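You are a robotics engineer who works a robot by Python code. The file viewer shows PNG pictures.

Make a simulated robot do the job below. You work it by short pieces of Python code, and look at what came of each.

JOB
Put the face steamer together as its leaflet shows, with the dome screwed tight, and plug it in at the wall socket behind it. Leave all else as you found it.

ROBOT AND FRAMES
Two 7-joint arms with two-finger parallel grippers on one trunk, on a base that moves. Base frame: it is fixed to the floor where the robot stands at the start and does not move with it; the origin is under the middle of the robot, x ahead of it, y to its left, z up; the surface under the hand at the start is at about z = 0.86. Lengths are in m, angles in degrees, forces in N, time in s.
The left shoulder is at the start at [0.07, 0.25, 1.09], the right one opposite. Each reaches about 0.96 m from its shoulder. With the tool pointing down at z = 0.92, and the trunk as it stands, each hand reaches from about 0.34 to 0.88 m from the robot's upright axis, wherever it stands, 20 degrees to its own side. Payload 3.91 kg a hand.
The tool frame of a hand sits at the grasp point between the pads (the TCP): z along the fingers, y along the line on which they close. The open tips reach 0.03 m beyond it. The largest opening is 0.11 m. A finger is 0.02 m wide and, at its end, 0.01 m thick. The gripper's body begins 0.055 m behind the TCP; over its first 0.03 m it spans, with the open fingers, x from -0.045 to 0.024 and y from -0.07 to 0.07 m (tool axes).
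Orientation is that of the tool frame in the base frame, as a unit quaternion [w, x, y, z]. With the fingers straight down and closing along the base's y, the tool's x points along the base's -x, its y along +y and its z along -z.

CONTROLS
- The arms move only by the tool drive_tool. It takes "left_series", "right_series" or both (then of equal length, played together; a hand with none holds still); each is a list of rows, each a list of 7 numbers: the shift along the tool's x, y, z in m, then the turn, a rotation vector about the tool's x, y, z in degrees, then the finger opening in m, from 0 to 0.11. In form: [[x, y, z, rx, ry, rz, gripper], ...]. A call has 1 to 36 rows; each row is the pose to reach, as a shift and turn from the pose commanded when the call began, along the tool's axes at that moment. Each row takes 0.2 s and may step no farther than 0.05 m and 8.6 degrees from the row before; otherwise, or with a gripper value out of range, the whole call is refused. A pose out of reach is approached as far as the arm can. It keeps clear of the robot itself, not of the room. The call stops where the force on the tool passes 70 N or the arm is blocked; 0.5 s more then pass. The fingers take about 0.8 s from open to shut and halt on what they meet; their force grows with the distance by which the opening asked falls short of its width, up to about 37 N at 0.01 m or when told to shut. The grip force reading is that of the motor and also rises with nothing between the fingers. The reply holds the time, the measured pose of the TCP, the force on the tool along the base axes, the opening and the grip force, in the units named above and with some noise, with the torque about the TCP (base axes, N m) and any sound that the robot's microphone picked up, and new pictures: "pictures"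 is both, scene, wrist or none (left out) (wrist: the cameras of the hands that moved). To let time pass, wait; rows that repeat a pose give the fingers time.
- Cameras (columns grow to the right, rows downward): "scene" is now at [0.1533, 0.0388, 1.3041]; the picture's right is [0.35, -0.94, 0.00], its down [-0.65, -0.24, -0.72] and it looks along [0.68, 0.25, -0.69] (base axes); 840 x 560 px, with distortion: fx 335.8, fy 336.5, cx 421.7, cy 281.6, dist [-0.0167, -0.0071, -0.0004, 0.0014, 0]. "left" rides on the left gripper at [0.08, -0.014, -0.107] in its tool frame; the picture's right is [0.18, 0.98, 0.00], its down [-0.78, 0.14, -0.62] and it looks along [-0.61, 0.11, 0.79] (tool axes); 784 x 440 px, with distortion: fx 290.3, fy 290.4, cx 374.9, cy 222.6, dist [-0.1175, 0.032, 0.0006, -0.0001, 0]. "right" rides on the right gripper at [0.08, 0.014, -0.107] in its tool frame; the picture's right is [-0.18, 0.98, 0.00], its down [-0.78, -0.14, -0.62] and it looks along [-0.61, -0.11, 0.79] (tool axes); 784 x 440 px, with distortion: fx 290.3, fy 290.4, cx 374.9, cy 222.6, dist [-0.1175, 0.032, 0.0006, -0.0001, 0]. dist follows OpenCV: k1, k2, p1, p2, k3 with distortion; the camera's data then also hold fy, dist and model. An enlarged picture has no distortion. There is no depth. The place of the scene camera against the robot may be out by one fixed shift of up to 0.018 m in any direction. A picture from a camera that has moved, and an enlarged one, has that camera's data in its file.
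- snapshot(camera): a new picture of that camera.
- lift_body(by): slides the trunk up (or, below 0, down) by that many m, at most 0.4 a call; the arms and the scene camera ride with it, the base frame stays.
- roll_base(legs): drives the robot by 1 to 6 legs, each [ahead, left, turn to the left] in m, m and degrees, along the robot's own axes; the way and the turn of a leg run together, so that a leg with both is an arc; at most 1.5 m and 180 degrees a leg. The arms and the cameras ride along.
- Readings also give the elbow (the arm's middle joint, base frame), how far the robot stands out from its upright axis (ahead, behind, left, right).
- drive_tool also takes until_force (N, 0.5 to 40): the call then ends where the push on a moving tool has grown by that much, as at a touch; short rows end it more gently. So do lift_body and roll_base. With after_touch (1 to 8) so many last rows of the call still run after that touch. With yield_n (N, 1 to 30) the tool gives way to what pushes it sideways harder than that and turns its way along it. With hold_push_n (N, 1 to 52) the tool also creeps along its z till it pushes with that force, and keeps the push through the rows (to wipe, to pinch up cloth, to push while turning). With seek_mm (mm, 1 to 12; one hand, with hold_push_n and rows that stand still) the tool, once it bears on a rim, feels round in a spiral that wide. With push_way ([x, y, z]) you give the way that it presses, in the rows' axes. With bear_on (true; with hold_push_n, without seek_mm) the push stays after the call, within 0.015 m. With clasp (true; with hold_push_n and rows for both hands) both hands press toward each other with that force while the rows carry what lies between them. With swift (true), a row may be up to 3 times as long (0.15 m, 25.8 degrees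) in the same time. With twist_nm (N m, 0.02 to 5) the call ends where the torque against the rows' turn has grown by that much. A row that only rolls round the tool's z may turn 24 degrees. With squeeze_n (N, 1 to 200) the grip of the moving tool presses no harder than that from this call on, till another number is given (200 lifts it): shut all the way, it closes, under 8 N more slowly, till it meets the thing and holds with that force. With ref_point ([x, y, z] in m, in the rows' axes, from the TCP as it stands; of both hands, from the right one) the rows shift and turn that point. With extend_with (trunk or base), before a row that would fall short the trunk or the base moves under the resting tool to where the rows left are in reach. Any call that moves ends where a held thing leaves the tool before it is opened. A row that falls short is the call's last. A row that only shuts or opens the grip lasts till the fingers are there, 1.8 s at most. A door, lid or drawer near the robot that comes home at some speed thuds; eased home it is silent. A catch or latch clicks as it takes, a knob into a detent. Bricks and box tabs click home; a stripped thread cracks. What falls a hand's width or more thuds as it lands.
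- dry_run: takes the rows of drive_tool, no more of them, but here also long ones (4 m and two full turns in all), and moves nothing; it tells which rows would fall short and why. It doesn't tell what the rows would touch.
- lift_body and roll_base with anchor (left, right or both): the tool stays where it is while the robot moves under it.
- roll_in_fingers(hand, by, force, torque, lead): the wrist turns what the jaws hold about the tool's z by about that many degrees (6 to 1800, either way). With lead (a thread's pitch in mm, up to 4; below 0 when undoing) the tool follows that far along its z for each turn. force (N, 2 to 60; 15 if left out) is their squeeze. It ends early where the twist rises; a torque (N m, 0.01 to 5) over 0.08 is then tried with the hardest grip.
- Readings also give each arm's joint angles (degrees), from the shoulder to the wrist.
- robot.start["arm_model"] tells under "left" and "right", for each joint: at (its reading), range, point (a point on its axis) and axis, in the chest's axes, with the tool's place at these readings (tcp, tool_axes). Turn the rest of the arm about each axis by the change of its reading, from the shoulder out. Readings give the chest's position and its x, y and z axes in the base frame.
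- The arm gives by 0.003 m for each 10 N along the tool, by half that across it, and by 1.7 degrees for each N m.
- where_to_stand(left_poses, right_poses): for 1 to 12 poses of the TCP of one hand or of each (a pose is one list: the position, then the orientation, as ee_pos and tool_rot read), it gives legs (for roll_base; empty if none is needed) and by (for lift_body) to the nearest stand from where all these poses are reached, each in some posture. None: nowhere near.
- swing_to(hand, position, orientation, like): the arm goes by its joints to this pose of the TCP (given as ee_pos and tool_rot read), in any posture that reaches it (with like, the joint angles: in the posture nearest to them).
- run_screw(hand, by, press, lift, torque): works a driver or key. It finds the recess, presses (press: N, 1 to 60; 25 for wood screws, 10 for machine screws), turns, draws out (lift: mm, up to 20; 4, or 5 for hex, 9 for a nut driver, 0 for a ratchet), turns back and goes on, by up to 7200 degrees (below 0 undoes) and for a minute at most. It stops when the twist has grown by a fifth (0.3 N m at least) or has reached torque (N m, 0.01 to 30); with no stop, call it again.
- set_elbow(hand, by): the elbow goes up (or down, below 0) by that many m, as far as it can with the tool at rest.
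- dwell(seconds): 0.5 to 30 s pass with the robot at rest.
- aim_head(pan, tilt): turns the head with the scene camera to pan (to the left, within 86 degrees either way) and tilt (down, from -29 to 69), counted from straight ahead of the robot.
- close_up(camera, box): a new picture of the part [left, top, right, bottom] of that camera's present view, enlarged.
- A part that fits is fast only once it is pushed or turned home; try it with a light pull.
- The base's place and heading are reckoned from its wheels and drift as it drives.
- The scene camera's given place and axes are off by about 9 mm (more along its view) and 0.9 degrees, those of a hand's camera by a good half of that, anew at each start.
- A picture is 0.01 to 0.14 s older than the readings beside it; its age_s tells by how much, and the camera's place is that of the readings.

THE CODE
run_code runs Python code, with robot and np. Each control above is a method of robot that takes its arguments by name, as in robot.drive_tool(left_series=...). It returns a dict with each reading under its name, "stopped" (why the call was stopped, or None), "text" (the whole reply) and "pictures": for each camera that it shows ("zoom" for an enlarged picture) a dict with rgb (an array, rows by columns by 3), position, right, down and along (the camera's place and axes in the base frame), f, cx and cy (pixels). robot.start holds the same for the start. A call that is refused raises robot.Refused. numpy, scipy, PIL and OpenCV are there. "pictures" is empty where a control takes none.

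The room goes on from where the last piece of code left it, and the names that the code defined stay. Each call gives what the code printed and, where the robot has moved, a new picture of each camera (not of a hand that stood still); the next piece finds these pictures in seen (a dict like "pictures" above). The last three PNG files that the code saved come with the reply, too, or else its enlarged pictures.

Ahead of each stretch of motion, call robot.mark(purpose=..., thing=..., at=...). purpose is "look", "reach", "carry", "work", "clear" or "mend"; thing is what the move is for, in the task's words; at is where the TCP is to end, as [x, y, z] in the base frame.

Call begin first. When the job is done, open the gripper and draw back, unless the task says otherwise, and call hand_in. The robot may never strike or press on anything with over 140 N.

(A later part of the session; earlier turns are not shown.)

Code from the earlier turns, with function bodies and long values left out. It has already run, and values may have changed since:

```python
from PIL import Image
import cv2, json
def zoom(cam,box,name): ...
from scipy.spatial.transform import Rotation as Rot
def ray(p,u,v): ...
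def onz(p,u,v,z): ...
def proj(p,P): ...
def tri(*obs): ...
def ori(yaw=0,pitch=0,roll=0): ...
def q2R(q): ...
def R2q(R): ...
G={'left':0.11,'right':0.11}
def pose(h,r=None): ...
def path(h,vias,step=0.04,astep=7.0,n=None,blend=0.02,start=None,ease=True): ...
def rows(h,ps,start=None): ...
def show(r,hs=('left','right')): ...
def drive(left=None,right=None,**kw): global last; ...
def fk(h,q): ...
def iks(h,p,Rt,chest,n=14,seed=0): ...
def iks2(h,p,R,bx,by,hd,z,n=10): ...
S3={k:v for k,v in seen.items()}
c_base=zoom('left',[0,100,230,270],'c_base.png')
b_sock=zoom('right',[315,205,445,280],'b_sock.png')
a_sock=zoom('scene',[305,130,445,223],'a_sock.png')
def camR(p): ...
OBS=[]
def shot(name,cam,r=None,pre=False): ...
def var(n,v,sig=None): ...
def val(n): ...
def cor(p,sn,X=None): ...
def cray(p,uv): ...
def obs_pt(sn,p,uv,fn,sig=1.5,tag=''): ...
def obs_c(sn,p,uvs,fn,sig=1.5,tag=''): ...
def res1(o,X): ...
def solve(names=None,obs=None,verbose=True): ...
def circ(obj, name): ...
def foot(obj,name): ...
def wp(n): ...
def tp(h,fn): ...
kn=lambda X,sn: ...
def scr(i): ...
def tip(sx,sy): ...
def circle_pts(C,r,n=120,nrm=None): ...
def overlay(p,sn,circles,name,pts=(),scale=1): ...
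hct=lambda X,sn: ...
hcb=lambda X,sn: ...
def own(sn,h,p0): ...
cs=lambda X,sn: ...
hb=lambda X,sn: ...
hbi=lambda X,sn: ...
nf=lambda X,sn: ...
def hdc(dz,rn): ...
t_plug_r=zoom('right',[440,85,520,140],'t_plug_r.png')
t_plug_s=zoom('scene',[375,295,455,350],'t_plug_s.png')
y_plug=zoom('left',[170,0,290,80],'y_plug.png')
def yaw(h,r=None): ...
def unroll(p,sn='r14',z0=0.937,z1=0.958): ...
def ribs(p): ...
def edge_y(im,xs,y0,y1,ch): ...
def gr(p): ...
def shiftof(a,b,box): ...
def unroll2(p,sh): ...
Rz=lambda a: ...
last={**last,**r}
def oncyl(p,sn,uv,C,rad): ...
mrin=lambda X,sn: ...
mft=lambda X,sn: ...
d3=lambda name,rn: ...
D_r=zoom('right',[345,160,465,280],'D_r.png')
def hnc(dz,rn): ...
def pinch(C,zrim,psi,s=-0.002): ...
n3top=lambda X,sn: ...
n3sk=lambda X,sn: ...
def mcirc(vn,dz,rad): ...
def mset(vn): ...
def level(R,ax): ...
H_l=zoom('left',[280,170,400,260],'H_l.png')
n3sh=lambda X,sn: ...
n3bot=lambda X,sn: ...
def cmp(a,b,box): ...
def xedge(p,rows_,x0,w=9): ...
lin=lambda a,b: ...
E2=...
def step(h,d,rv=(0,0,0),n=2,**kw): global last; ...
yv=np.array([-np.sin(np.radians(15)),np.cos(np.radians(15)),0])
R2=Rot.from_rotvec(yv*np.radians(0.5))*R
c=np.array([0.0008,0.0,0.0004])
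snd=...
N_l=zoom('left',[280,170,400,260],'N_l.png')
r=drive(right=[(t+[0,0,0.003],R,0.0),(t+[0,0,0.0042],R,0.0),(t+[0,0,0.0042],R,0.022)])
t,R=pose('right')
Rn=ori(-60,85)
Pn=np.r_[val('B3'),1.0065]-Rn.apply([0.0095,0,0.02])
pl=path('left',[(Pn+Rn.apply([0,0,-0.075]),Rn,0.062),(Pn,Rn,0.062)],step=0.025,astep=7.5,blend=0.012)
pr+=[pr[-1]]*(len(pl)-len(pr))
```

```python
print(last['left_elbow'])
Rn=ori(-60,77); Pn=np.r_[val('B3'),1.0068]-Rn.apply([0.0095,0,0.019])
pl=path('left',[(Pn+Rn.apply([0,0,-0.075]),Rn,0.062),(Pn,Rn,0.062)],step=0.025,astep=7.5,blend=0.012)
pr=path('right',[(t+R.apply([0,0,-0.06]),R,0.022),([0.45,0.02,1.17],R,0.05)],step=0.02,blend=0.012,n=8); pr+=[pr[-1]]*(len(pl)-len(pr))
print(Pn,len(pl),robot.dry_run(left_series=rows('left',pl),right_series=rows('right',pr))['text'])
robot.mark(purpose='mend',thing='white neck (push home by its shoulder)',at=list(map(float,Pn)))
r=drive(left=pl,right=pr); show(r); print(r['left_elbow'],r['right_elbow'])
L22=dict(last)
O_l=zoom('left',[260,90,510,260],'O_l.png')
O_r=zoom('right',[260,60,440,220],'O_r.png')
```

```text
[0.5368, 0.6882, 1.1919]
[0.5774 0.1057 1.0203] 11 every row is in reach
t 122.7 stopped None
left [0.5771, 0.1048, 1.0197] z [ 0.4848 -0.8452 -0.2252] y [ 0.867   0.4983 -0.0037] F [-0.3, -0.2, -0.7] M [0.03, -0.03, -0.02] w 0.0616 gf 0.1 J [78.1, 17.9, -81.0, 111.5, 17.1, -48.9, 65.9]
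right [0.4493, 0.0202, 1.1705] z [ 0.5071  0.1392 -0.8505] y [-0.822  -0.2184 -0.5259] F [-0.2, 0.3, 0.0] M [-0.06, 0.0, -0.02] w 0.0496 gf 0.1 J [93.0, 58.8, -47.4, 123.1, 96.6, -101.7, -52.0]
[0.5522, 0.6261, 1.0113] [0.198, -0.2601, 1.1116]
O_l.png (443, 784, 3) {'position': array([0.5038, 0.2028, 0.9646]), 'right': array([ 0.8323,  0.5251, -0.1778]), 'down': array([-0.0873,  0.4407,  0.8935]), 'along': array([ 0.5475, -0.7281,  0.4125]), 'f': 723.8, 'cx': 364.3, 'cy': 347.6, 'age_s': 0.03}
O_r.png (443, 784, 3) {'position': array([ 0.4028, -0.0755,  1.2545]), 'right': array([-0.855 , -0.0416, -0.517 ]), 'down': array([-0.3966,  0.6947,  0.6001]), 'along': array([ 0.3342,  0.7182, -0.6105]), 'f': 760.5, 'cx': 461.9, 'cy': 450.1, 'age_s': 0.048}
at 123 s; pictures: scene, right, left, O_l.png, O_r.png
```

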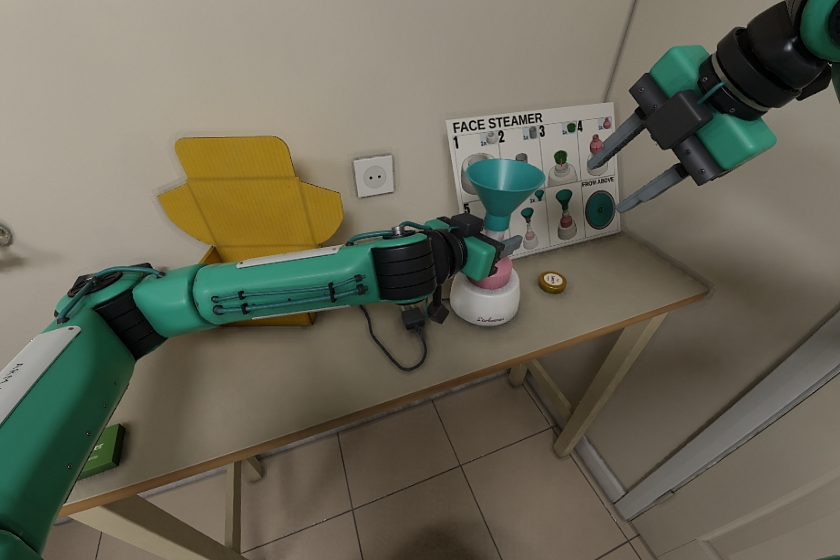

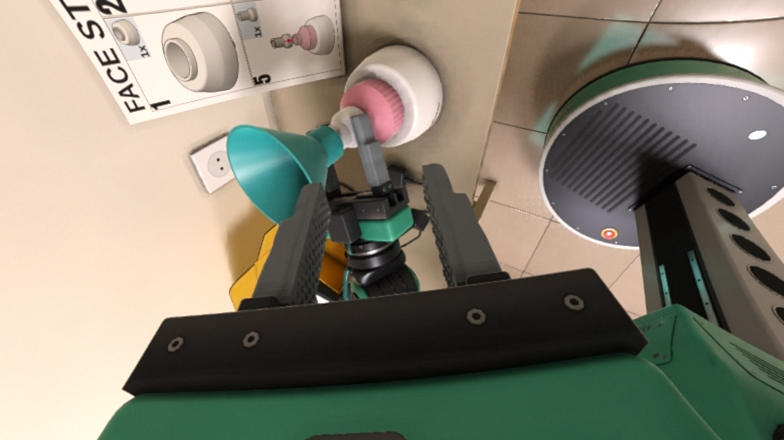

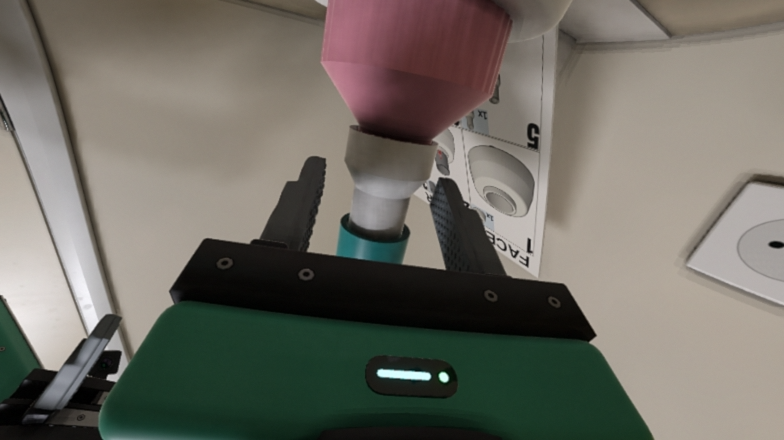

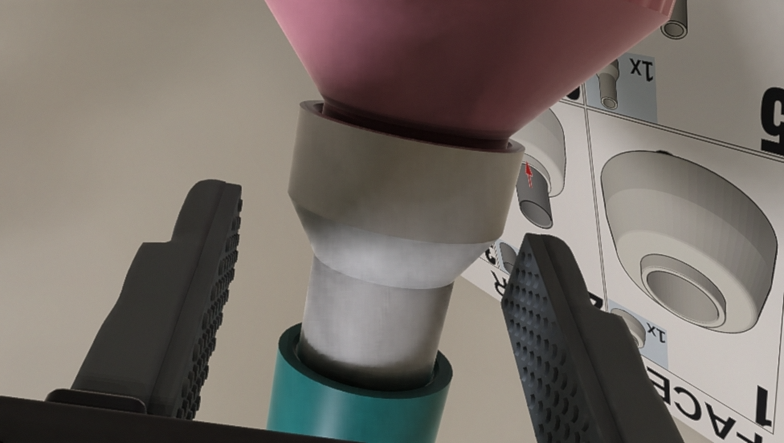

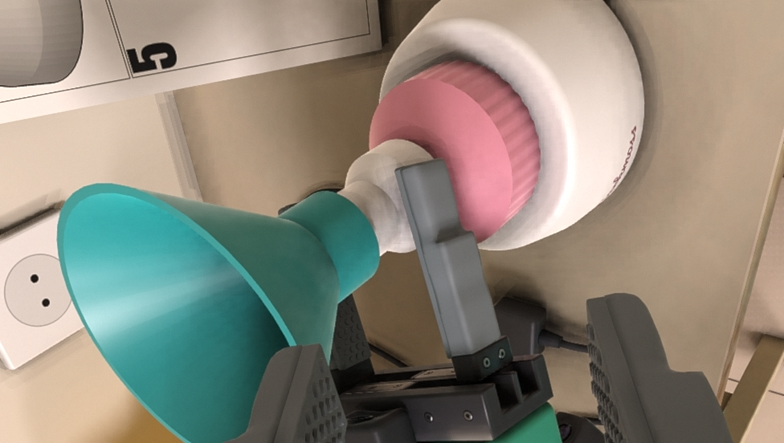

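```python
shot('l22','left',L22); own('l22','left',O_l)
var('n22',[*val('B3'),val('nz3')[0]],0.002)
nn=lambda dz,r_:(lambda X,sn:(X('n22')+[0,0,dz],r_))
obs_c('l22',O_l,[(300,105),(525,149),(440,151),(350,126)],nn(val('hn_dz')[1],0.022),2,'n22')
obs_c('l22',O_l,[(289,190),(503,234),(430,243),(340,224)],nn(val('hn_dz')[0],0.022),2,'n22')
obs_c('l22',O_l,[(313,255),(453,281),(400,288)],nn(-0.0381,0.0151),2,'n22')
solve(['n22','sh_l22'],verbose=False)
t,R=pose('left',L22); print(val('n22'),val('sh_l22'))
for z in (-0.0493,-0.0381): print(R.inv().apply(val('n22')+[0,0,z]-t))
q=cor(O_l,'l22'); print(proj(q,t+R.apply(np.array([[0.0095,-0.0317,0.0306],[0.0095,0.0317,0.0306]]))))
overlay(O_l,'l22',[nn(val('hn_dz')[1],0.022)(val,0),nn(val('hn_dz')[0],0.022)(val,0),nn(-0.0381,0.0151)(val,0)],'o1.png',pts=[t+R.apply([0.0095,s*0.0317,z]) for s in(-1,1) for z in(0.0306,0.019)]);
```

```text
[0.5853 0.0915 1.0493] [-0.0011  0.0024  0.0004 -0.0001 -0.0002 -0.0001]
[0.0157 0.0006 0.0196]
[0.0047 0.0006 0.0171]
[[240.6935 186.2372]
 [524.5405 233.1277]]
at 123 s; pictures: o1.png
```

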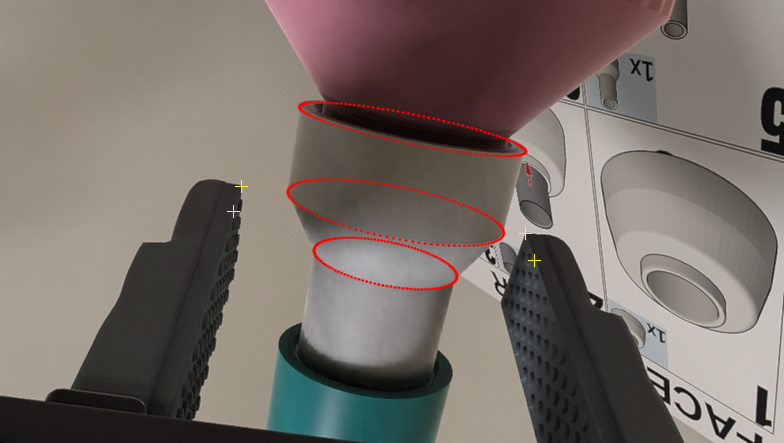

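```python
robot.mark(purpose='mend',thing='white neck (push home by its shoulder)',at=list(map(float,pose('left')[0]-[0,0,0.002])))
r=robot.drive_tool(left_series=[[0,0.0004,0,0,0,0,0.048],[0,0.0004,0,0,0,0,0.0]],squeeze_n=18); last={**last,**r}; G['left']=0.0; show(r,['left']); snd=[l for l in r['text'].split('\n') if 'heard' in l]; print(snd)
for dz in (0.003,0.0015,0.0015,0.0015,0.0015,0.0015):
    if snd or r['left_ft_force'][2]>20: break
    r,snd=step('left',np.array([0,0,-dz]),n=2); print('  w',r['left_width'])
P_l=zoom('left',[260,90,510,260],'P_l.png')
```

```text
t 124.3 stopped None
left [0.5781, 0.1034, 1.0218] z [ 0.4894 -0.844  -0.2193] y [0.8655 0.501  0.0034] F [2.0, -1.2, 5.2] M [-0.06, -0.08, -0.02] w 0.0332 gf 11.1 J [78.2, 17.9, -81.0, 111.4, 16.9, -48.8, 65.7]
['heard: snap']
P_l.png (443, 784, 3) {'position': array([0.505 , 0.2015, 0.9686]), 'right': array([ 0.8335,  0.5258, -0.1696]), 'down': array([-0.0965,  0.4408,  0.8924]), 'along': array([ 0.544 , -0.7275,  0.4182]), 'f': 723.8, 'cx': 364.3, 'cy': 347.6, 'age_s': 0.023}
at 124 s; pictures: scene, left, P_l.png
```

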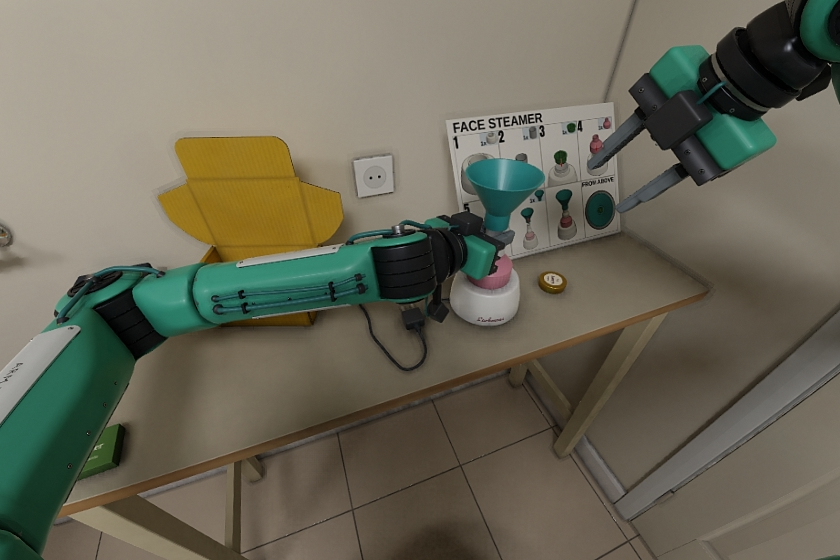

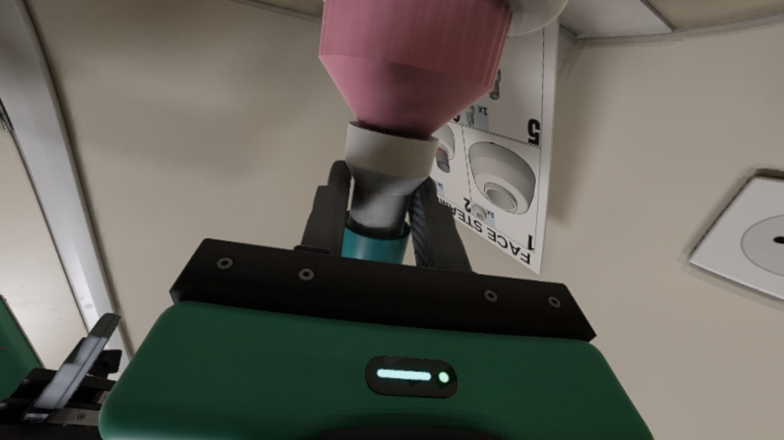

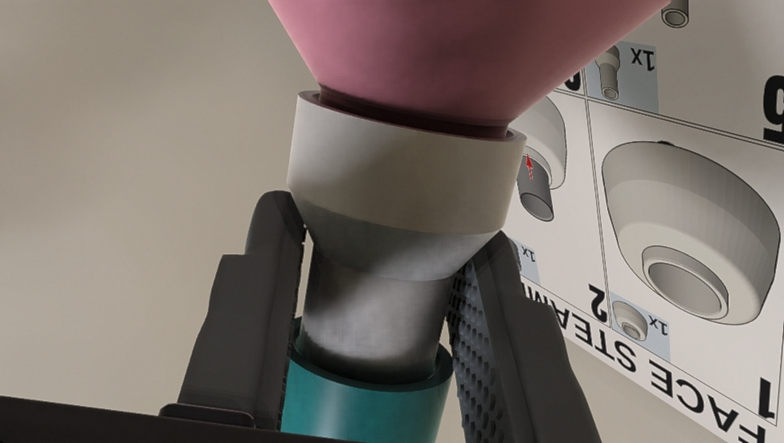

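```python
Image.fromarray(t_plug_s['rgb']).save('o1.png');Image.fromarray(t_plug_r['rgb']).save('o2.png')
Image.fromarray(cv2.resize(c_base['rgb'][180:330,450:620],None,fx=4,fy=4,interpolation=cv2.INTER_CUBIC)).save('o3.png')
```

```text
at 124 s; pictures: o1.png, o2.png, o3.png
```

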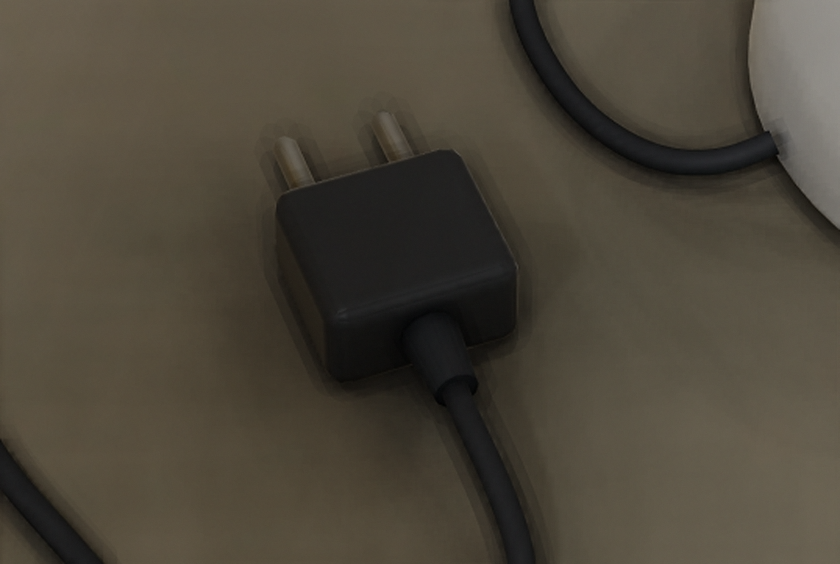

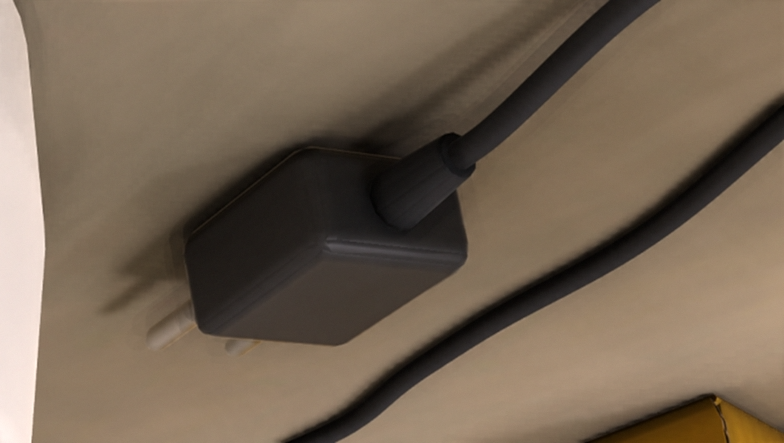

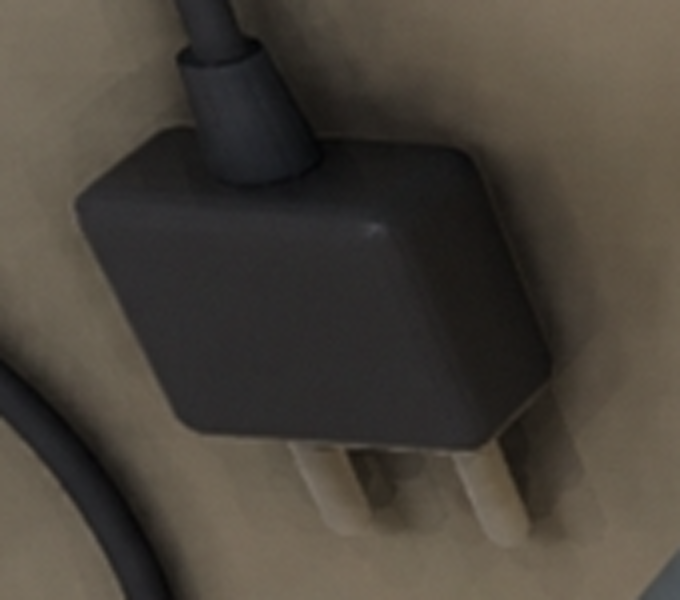

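```python
var('plug',[0.585,0.243,0.869,0.05,0,0],[1,1,1,1,0.02,0.02]); var('pd',[0.017,0.018,0.010,0.034,0.035],[0.005]*5)
def PR(v): return Rot.from_euler('ZYX',v[3:6])
def pl_pt(vn,k):
    def f(X,sn):
        v=X(vn); a,b,c,tp_,re=X('pd')
        if k=='pL': l=[tp_,0.0095,0]
        elif k=='pR': l=[tp_,-0.0095,0]
        elif k=='rel': l=[-re,0,0]
        else: l=[a*k[0],b*k[1],c*k[2]]
        return v[:3]+PR(v).apply(l)
    return f
cb_=lambda X,Y:(450+(X+.5)/4-.5,180+(Y+.5)/4-.5)
for sn,p,sg,d_ in [('s11',t_plug_s,3,{'pL':(285,148),'pR':(386,122),(1,1,1):(274,196),(1,-1,1):(457,147),(-1,-1,1):(521,270),(-1,1,1):(334,320),(-1,1,-1):(334,384),(-1,-1,-1):(517,335),'rel':(457,390)}),
 ('r11',t_plug_r,3,{(-1,-1,1):(324,245),(-1,1,1):(470,260),(1,1,1):(339,347),(1,-1,1):(198,334),(1,-1,-1):(185,238),(-1,-1,-1):(303,144),'pR':(156,339),'pL':(233,346),'rel':(458,155)}),
 ('l3',c_base,1.5,{(-1,-1,1):cb_(74,203),(-1,1,1):cb_(385,230),(1,1,1):cb_(480,452),(1,-1,1):cb_(190,434),(-1,1,-1):cb_(467,148),(1,1,-1):cb_(553,372),'pR':cb_(347,515),'pL':cb_(508,527),'rel':cb_(220,48)}),
 ('l14',y_plug,4,{(1,1,1):(243,21),(1,-1,1):(482,157),(-1,-1,1):(428,364),(-1,1,1):(212,240),(1,-1,-1):(515,160),(-1,-1,-1):(472,345),'rel':(332,385)})]:
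    for k,uv in d_.items(): obs_pt(sn,p,uv,pl_pt('plug',k),sg,'plug')
# socket: centre, yaw of its inward normal; plate half width
var('sock',[0.87,0.2405,1.0105,0.1]); var('sock_r',[0.0245]); var('sock_w',[0.04,0.001],[0.005,0.001])
def so(l): return lambda X,sn:X('sock')[:3]+Rot.from_euler('z',X('sock')[3]).apply(l(X))
soL=so(lambda X:[0,0.0095,0]);soR=so(lambda X:[0,-0.0095,0])
soC=lambda X,sn:(X('sock')[:3],X('sock_r')[0],np.array([np.cos(X('sock')[3]),np.sin(X('sock')[3]),0]))
OBS[:]=[o for o in OBS if o['tag']!='h']
obs_pt('s3',a_sock,(398.5,295),soL,1,'h');obs_pt('s3',a_sock,(449,287),soR,1,'h');obs_pt('r3',b_sock,(414,236),soL,1,'h');obs_pt('r3',b_sock,(366,241.5),soR,1,'h');obs_pt('r17',D_r,(262,314.5),soL,1,'h');obs_pt('r17',D_r,(233.5,317),soR,1,'h')
obs_c('s3',a_sock,[(356,294),(490,286),(426,223),(420,356)],soC,1,'sc');obs_c('r3',b_sock,[(326,238),(453,241),(386,170),(393,309)],soC,1,'sc');obs_c('r17',D_r,[(209,315),(285,317),(245,272),(249,359)],soC,1,'sc')
shot('r22','right',L22); obs_pt('r22',O_r,(34.5,278.5),soR,1,'h');obs_pt('r22',O_r,(45.5,302.5),soL,1,'h')
L23=dict(last); shot('l23','left',L23); own('l23','left',P_l)
Q_l=zoom('left',[680,165,784,310],'Q_l.png')
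solve(['plug','pd','sock','sock_r','sh_s11','sh_r11','sh_l14','sh_r22']); print(np.degrees(val('plug')[3:]),np.degrees(val('sock')[3]))
q=cor(S3['scene'],'s3')
for a,b in [((335,247),(430,227)),((30,519),(690,297))]:
    A_,B_=onz(q,*a,0.859),onz(q,*b,0.859); print(A_,B_,np.degrees(np.arctan2(B_[0]-A_[0],A_[1]-B_[1])))
```

```text
Q_l.png (443, 784, 3) {'position': array([0.505 , 0.2015, 0.9686]), 'right': array([ 0.8335,  0.5258, -0.1696]), 'down': array([-0.0965,  0.4408,  0.8924]), 'along': array([ 0.544 , -0.7275,  0.4182]), 'f': 792.9, 'cx': -461.1, 'cy': 177.2, 'age_s': 0.023}
plug [0.5748 0.2337 0.8677 0.0816 0.0022 0.0038] +- [0.0004 0.0004 0.0005 0.0044 0.0062 0.0084]
pd [0.0157 0.0168 0.0087 0.0343 0.0311] +- [0.0001 0.0001 0.0002 0.0004 0.0004]
sock [0.87   0.2404 1.0101 0.089 ] +- [0.0003 0.0002 0.0001 0.0187]
sock_r [0.025] +- [0.0001]
[('basein', 'r2', 2.8), ('base', 'r2', 3.4), ('cup', 's4', 2.9), ('hcb', 's5', 3.1), ('base', 's10', 3.5), ('wide', 's15', 3.9), ('neck2', 'l16', 2.4), ('neck2', 'l16', 3.6), ('plug', 'l14', 6.5), ('scr', 'l23', 4.3), ('scr', 'l23', 3.5), ('scr', 'l23', 1.8)]
[4.6739 0.1258 0.2155] 5.098092806683008
[0.8553 0.3533 0.859 ] [0.8781 0.1114 0.859 ] 5.4005955696822125
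[0.3902 0.7597 0.859 ] [ 0.4873 -0.3112  0.859 ] 5.18594006746408
at 124 s; pictures: Q_l.png
```

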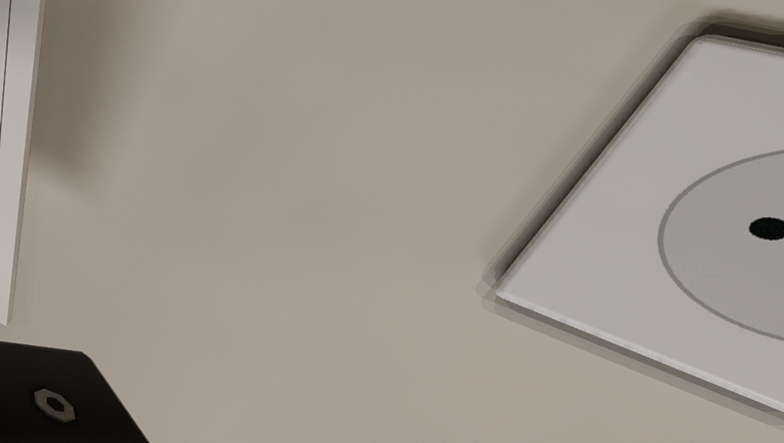

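```python
OBS[:]=[o for o in OBS if o['sn']!='l23']
qa=cor(a_sock,'s3'); qr=cor(S3['right'],'r3')
Image.fromarray(cv2.resize(S3['right']['rgb'][130:300,420:580],None,fx=4,fy=4,interpolation=cv2.INTER_CUBIC)).save('o1.png')
print(tri((qa,215,384),(qr,456,250)),tri((qa,238,527),(qr,452,229)))
def hand_pts(w):
    P=[[x,s*(w/2+y),z] for x in(-.01,.01) for s in(-1,1) for y in(0,.015) for z in(.03,0,-.03,-.055)]
    P+=[[x,y,z] for x in(-.045,-.01,.024) for y in np.linspace(-.07,.07,7) for z in(-.055,-.085,-.115)]
    P+=[[.08+a,-.014+b,-.107+c] for a in(-.025,.025) for b in(-.025,.025) for c in(-.025,.02)]
    P+=[[.06*np.cos(a),.06*np.sin(a),z] for a in np.linspace(0,6.28,12) for z in(-.14,-.19,-.24)]
    return np.array(P)
def steam_clear(P):
    r_=np.linalg.norm(P[:,:2]-val('B3'),axis=1); zs=np.linspace(0.86,1.118,130); rs=np.interp(zs,[.86,.929,.93,.958,.982,1.06,1.118],[.065,.058,.04,.04,.023,.021,.057])
    return np.min(np.hypot(np.maximum(r_[:,None]-rs,0),P[:,2:]-zs))
pv=val('plug'); PY=np.degrees(pv[3]); Rg=ori(PY,35); fw=np.array([np.cos(pv[3]),np.sin(pv[3]),0])
tipc=np.r_[pv[:2],0.8675]+0.003*fw; Pg=tipc-Rg.apply([0,0,0.03]); print(Pg)
t,R=pose('left'); G['left']=0.058
pl=path('left',[(t+R.apply([0,0,-0.065]),R,0.058),([0.53,0.21,0.99],ori(-22,52),0.058),(Pg+Rg.apply([0,0,-0.04]),Rg,0.058)],step=0.028,astep=7.5,blend=0.012)
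G['left']=0.0
print(len(pl),robot.dry_run(left_series=rows('left',pl))['text'])
print([round(steam_clear(p+R_.apply(hand_pts(g))),3) for p,R_,g in pl+[(Pg,Rg,0.058)]]); print([round((p+R_.apply(hand_pts(g)))[:,2].min(),3) for p,R_,g in pl+[(Pg,Rg,0.058)]])
```

```text
(array([0.7386, 0.3234, 1.0429]), [0.0036, 0.0036]) (array([0.7361, 0.3225, 1.0003]), [0.0002, 0.0002])
[0.5607 0.2326 0.8921]
14 every row is in reach
[np.float64(0.006), np.float64(0.015), np.float64(0.032), np.float64(0.036), np.float64(0.039), np.float64(0.043), np.float64(0.046), np.float64(0.046), np.float64(0.044), np.float64(0.04), np.float64(0.034), np.float64(0.032), np.float64(0.037), np.float64(0.039), np.float64(0.028)]
[np.float64(0.942), np.float64(0.947), np.float64(0.951), np.float64(0.953), np.float64(0.954), np.float64(0.955), np.float64(0.957), np.float64(0.959), np.float64(0.96), np.float64(0.948), np.float64(0.932), np.float64(0.916), np.float64(0.901), np.float64(0.895), np.float64(0.862)]
at 124 s; pictures: scene, o1.png
```

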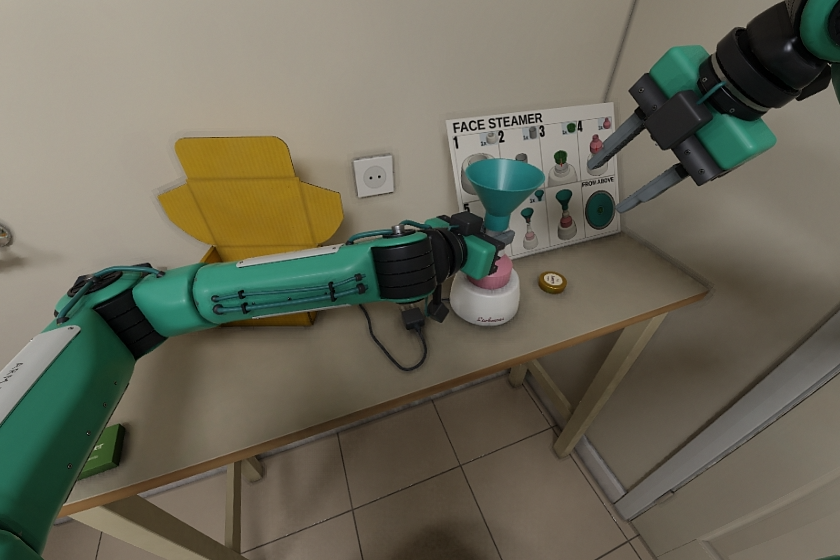

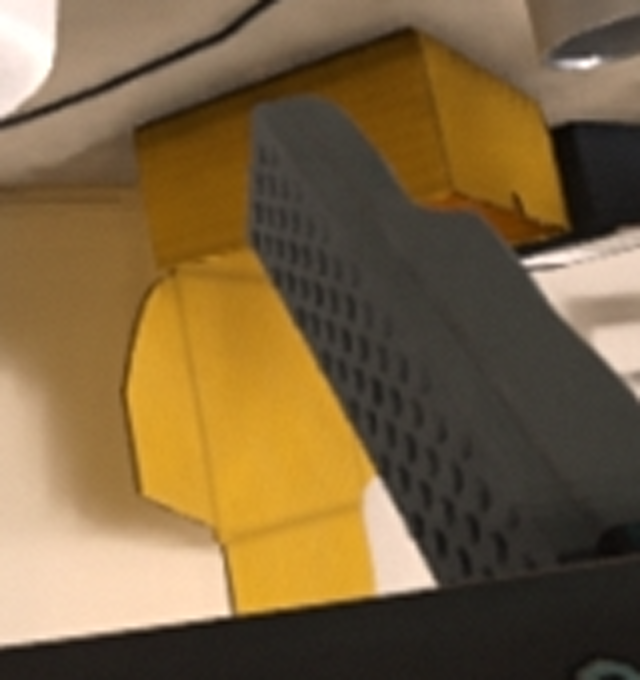

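```python
robot.mark(purpose='clear',thing='white neck',at=list(map(float,t+R.apply([0,0,-0.065]))))
r=robot.drive_tool(left_series=[[0,0,0,0,0,0,0.06]]); last={**last,**r}; G['left']=0.06; print([l for l in r['text'].split('\n') if 'heard' in l])
t,R=pose('left')
pl=path('left',[(t+R.apply([0,0,-0.065]),R,0.06),([0.53,0.21,0.99],ori(-22,52),0.058),(Pg+Rg.apply([0,0,-0.035]),Rg,0.058)],step=0.028,astep=7.5,blend=0.012)
robot.mark(purpose='reach',thing='plug',at=list(map(float,Pg)))
r=drive(left=pl); show(r,['left']); print(r['left_elbow'],[l for l in r['text'].split('\n') if 'heard' in l])
L24=dict(last)
R_l=zoom('left',[300,90,460,210],'R_l.png')
R_s=zoom('scene',[430,140,570,335],'R_s.png')
```

```text
[]
t 128.6 stopped None
left [0.5379, 0.2336, 0.9196] z [ 0.5639  0.0525 -0.8241] y [-0.0801  0.9967  0.0086] F [0.2, 0.2, 0.4] M [-0.05, -0.02, 0.03] w 0.0578 gf 0.2 J [84.1, 10.3, -86.1, 112.0, 53.6, -109.9, 110.8]
[0.5578, 0.5707, 1.0468] []
R_l.png (443, 784, 3) {'position': array([0.414 , 0.2066, 0.9629]), 'right': array([-0.2267,  0.9697, -0.0911]), 'down': array([0.2799, 0.1545, 0.9476]), 'along': array([ 0.9329,  0.1893, -0.3063]), 'f': 1031.5, 'cx': 372.8, 'cy': 488.1, 'age_s': 0.052}
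R_s.png (564, 840, 3) {'position': array([0.1958, 0.3323, 1.3094]), 'right': array([-0.2617, -0.9651, -0.0012]), 'down': array([-0.6221,  0.1696, -0.7644]), 'along': array([ 0.7379, -0.1993, -0.6448]), 'f': 969.1, 'cx': 193.1, 'cy': 410.0, 'age_s': 0.024}
at 129 s; pictures: scene, left, R_l.png, R_s.png
```

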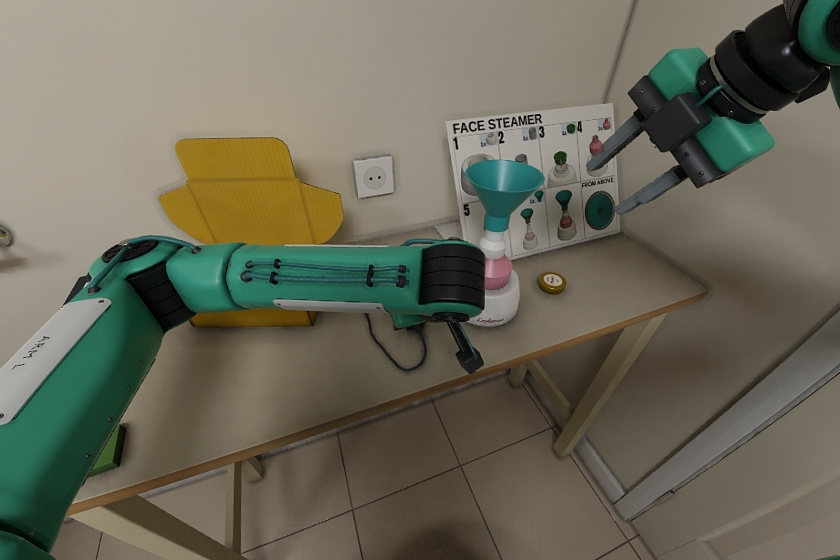

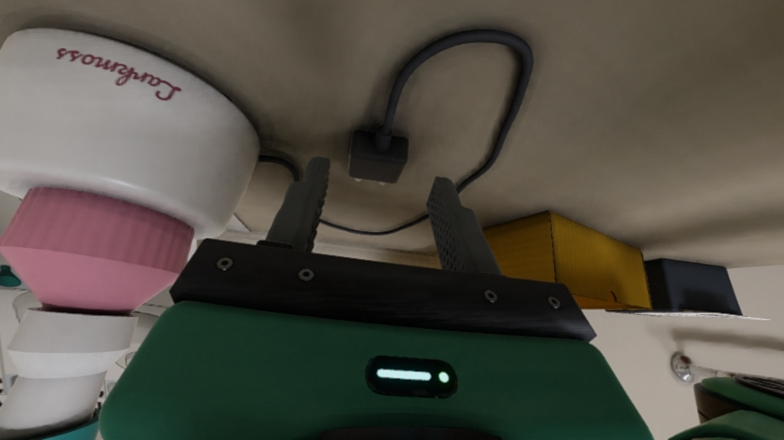

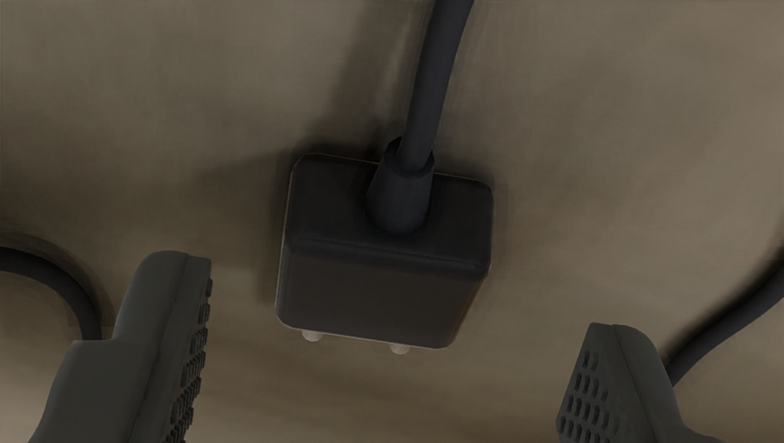

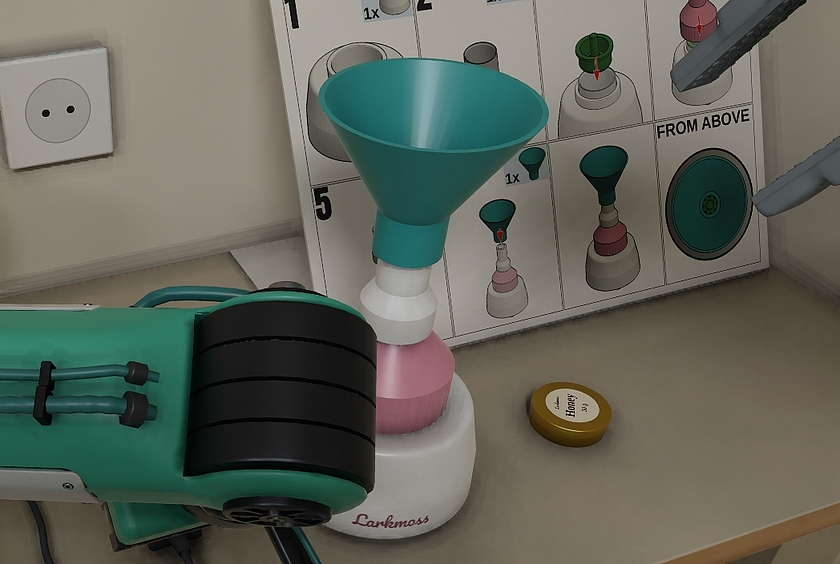

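```python
shot('l24','left',L24); own('l24','left',R_l)
for k,uv in {(-1,-1,-1):(296,154),(-1,1,-1):(492,185),(-1,-1,1):(287,240),(-1,1,1):(488,271),(1,-1,1):(277,321),(1,1,1):(448,349),'pR':(312,332),'pL':(400,346),'rel':(410,155)}.items(): obs_pt('l24',R_l,uv,pl_pt('plug',k),3,'plug')
solve(['plug','pd','sh_l24','sh_s11','sh_r11','sh_l14']); pv=val('plug'); print(np.degrees(pv[3:]),val('sh_l24'))
PY=np.degrees(pv[3]); Rg=ori(PY,35); fw=np.array([np.cos(pv[3]),np.sin(pv[3]),0])
tipc=np.r_[pv[:2],0.868]+0.003*fw; Pg=tipc-Rg.apply([0,0,0.03]); print(Pg)
pl=path('left',[(Pg,Rg,0.05)],step=0.014); pl.append((Pg,Rg,0.0))
r=drive(left=pl,squeeze_n=200); show(r,['left'])
L25=dict(last)
S_l=zoom('left',[310,120,450,230],'S_l.png')
S_r=zoom('right',[340,150,470,250],'S_r.png')
```

```text
plug [0.5739 0.2347 0.8684 0.0831 0.0004 0.0048] +- [0.0003 0.0002 0.0003 0.0041 0.0058 0.0072]
pd [0.0157 0.0169 0.0086 0.0342 0.0312] +- [0.0001 0.0001 0.0002 0.0004 0.0003]
[('basein', 'r2', 2.8), ('base', 'r2', 3.4), ('cup', 's4', 2.9), ('hcb', 's5', 3.1), ('base', 's10', 3.5), ('wide', 's15', 3.9), ('neck2', 'l16', 2.4), ('neck2', 'l16', 3.6), ('plug', 'l14', 7.3)]
[4.7611 0.0203 0.2723] [ 0.0013  0.0005  0.0002 -0.0008 -0.0011 -0.0008]
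[0.5597 0.2336 0.8926]
t 130.4 stopped None
left [0.5617, 0.2335, 0.8935] z [ 0.5761  0.0465 -0.8161] y [-0.0815  0.9967 -0.0008] F [0.0, -0.5, -0.3] M [-0.02, -0.04, 0.0] w 0.0347 gf 37.2 J [87.4, 11.6, -92.7, 109.8, 54.0, -102.3, 112.2]
S_l.png (443, 784, 3) {'position': array([0.4351, 0.2068, 0.9358]), 'right': array([-0.2278,  0.9682, -0.1037]), 'down': array([0.2661, 0.1643, 0.9498]), 'along': array([ 0.9367,  0.1888, -0.295 ]), 'f': 1144.5, 'cx': 370.9, 'cy': 413.8, 'age_s': 0.026}
S_r.png (443, 784, 3) {'position': array([ 0.4029, -0.0755,  1.2545]), 'right': array([-0.855 , -0.0415, -0.5169]), 'down': array([-0.3965,  0.6947,  0.6002]), 'along': array([ 0.3342,  0.7182, -0.6105]), 'f': 1264.3, 'cx': 257.3, 'cy': 322.5, 'age_s': 0.044}
at 130 s; pictures: scene, left, S_l.png, S_r.png
```

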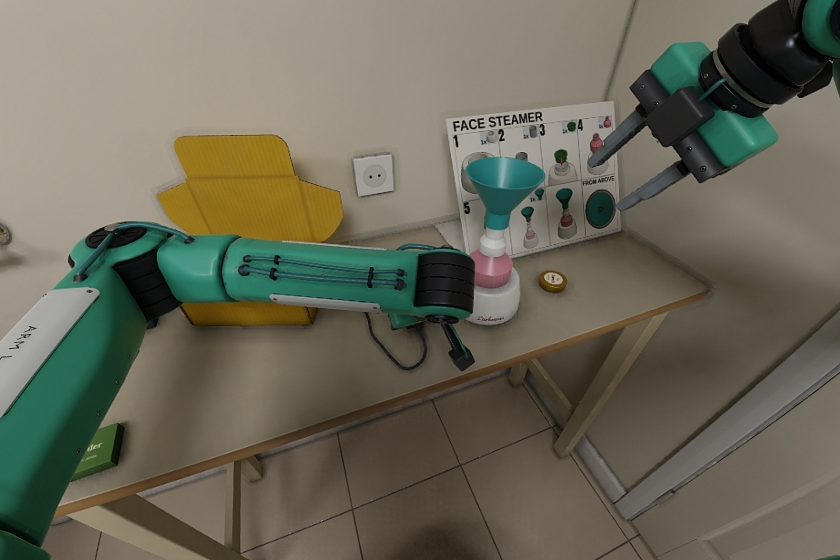

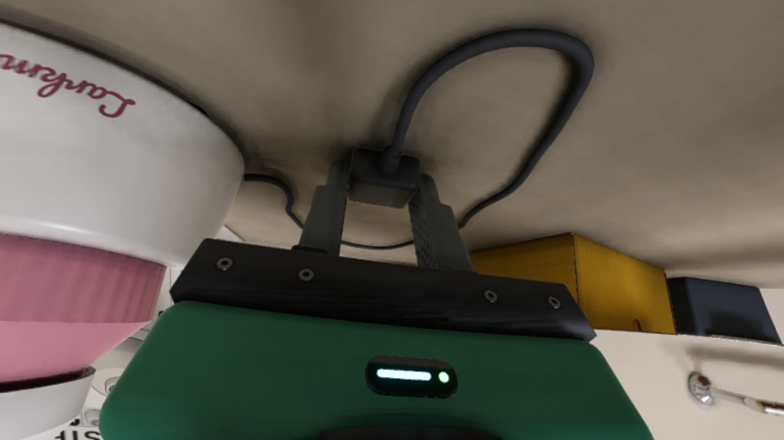

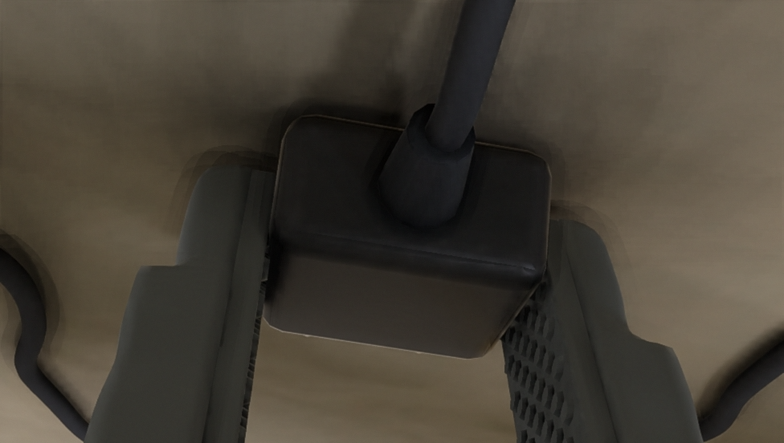

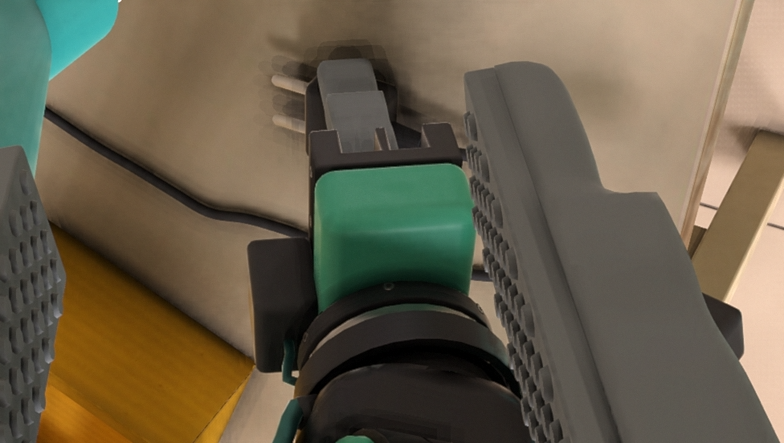

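```python
shot('l25','left',L25); own('l25','left',S_l); shot('r25','right',L25)
var('plug2',val('plug'),[0.003,0.003,0.0007,0.03,0.02,0.02])
for k,uv in {(-1,-1,-1):(289,113),(-1,1,-1):(549,154),(-1,-1,1):(275,233),(-1,1,1):(542,277),(1,-1,1):(263,324),(1,1,1):(485,360),'rel':(447,128)}.items(): obs_pt('l25',S_l,uv,pl_pt('plug2',k),4,'plug')
obs_pt('r25',S_r,(277,80),pl_pt('plug2','pR'),2,'plug');obs_pt('r25',S_r,(278,120),pl_pt('plug2','pL'),2,'plug')
solve(['plug2','sh_l25','sh_r25']); p2=val('plug2'); print(np.degrees(p2[3:]),val('sh_l25'))
t,R=pose('left',L25); pg_in=R.inv().apply(p2[:3]-t); pg_R=R.inv()*Rot.from_euler('z',yaw('left',L25),degrees=True); print(pg_in)
SY=np.radians(5.2); sf=np.array([np.cos(SY),np.sin(SY),0]); Sc=val('sock')[:3]
Rs=Rot.from_euler('z',SY)*pg_R.inv()
def at_gap(g): return Sc-(0.036+g)*sf-Rs.apply(pg_in)
pl=path('left',[(t+[0.008,0.002,0.04],R),([0.67,0.228,0.965],Rs),(at_gap(0.055),Rs),(at_gap(0.02),Rs)],step=0.028,blend=0.015)
print(at_gap(0.02),len(pl),robot.dry_run(left_series=rows('left',pl+[(at_gap(-0.024),Rs,0.0)]))['text'])
print([round(float(steam_clear(p+R_.apply(hand_pts(0.035)))),3) for p,R_,g in pl])
flap=np.array([[0.738,0.323,z] for z in np.linspace(0.99,1.05,7)])
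print([round(float(np.min(np.linalg.norm((p+R_.apply(hand_pts(0.035)))[:,None]-flap,axis=2))),3) for p,R_,g in pl])
```

```text
plug2 [ 0.5736  0.2345  0.8694  0.094  -0.0033  0.0026] +- [0.0009 0.0003 0.0005 0.0119 0.0116 0.0118]
[('basein', 'r2', 2.8), ('base', 'r2', 3.4), ('cup', 's4', 2.9), ('hcb', 's5', 3.1), ('base', 's10', 3.5), ('wide', 's15', 3.9), ('neck2', 'l16', 2.4), ('neck2', 'l16', 3.6), ('plug', 'l14', 7.3)]
[ 5.3876 -0.1876  0.1511] [0.0006 0.0006 0.0022 0.0001 0.0001 0.    ]
[0.0042 0.0001 0.0266]
[0.8023 0.2342 1.0342] 12 every row is in reach
[0.038, 0.044, 0.039, 0.035, 0.02, 0.017, 0.017, 0.028, 0.04, 0.049, 0.056, 0.062]
[0.175, 0.165, 0.143, 0.117, 0.093, 0.069, 0.049, 0.037, 0.04, 0.039, 0.029, 0.029]
at 130 s; pictures: scene
```

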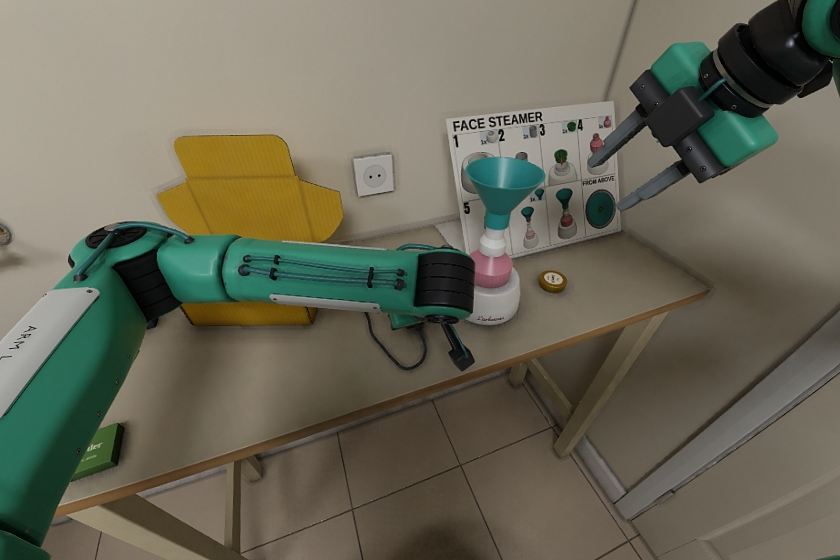

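```python
pl=path('left',[(t+[0.008,0.005,0.04],R),([0.675,0.243,0.965],Rs),(at_gap(0.055),Rs),(at_gap(0.02),Rs)],step=0.026,blend=0.015)
print([round(float(steam_clear(p+R_.apply(hand_pts(0.035)))),3) for p,R_,g in pl]); print([round(float(np.min(np.linalg.norm((p+R_.apply(hand_pts(0.035)))[:,None]-flap,axis=2))),3) for p,R_,g in pl])
robot.mark(purpose='carry',thing='plug to the wall socket',at=list(map(float,at_gap(0.02))))
r=drive(left=pl); show(r,['left']); print(at_gap(0.02),r['left_elbow'],[l for l in r['text'].split('\n') if 'heard' in l])
L26=dict(last)
T_l=zoom('left',[310,130,450,250],'T_l.png')
T_r=zoom('right',[180,115,300,215],'T_r.png')
T_s=zoom('scene',[330,140,440,220],'T_s.png')
```

```text
[0.038, 0.046, 0.045, 0.042, 0.035, 0.028, 0.029, 0.027, 0.035, 0.045, 0.05, 0.057, 0.062]
[0.176, 0.166, 0.147, 0.123, 0.099, 0.076, 0.055, 0.037, 0.032, 0.036, 0.039, 0.029, 0.029]
t 133.4 stopped None
left [0.8025, 0.2339, 1.0338] z [ 0.572   0.0525 -0.8186] y [-0.0903  0.9959  0.0008] F [0.0, 0.4, -0.6] M [-0.01, -0.03, -0.02] w 0.0347 gf 36.8 J [97.6, 9.9, -86.6, 68.9, 61.0, -88.2, 75.3]
[0.8023 0.2342 1.0342] [0.5524, 0.57, 1.142] []
T_l.png (443, 784, 3) {'position': array([0.6773, 0.208 , 1.0755]), 'right': array([-0.2354,  0.9665, -0.1027]), 'down': array([0.2657, 0.1656, 0.9498]), 'along': array([ 0.9349,  0.1963, -0.2958]), 'f': 1053.6, 'cx': 372.8, 'cy': 343.0, 'age_s': 0.045}
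T_r.png (443, 784, 3) {'position': array([ 0.4039, -0.0754,  1.253 ]), 'right': array([-0.8554, -0.0416, -0.5164]), 'down': array([-0.3963,  0.6945,  0.6004]), 'along': array([ 0.3336,  0.7183, -0.6105]), 'f': 1197.3, 'cx': 977.3, 'cy': 474.9, 'age_s': 0.029}
T_s.png (564, 840, 3) {'position': array([0.1968, 0.3322, 1.3117]), 'right': array([-0.2617, -0.9651, -0.0011]), 'down': array([-0.6226,  0.1697, -0.7639]), 'along': array([ 0.7374, -0.1993, -0.6454]), 'f': 2354.0, 'cx': 679.3, 'cy': 995.2, 'age_s': 0.051}
at 133 s; pictures: scene, left, T_l.png, T_r.png, T_s.png
```

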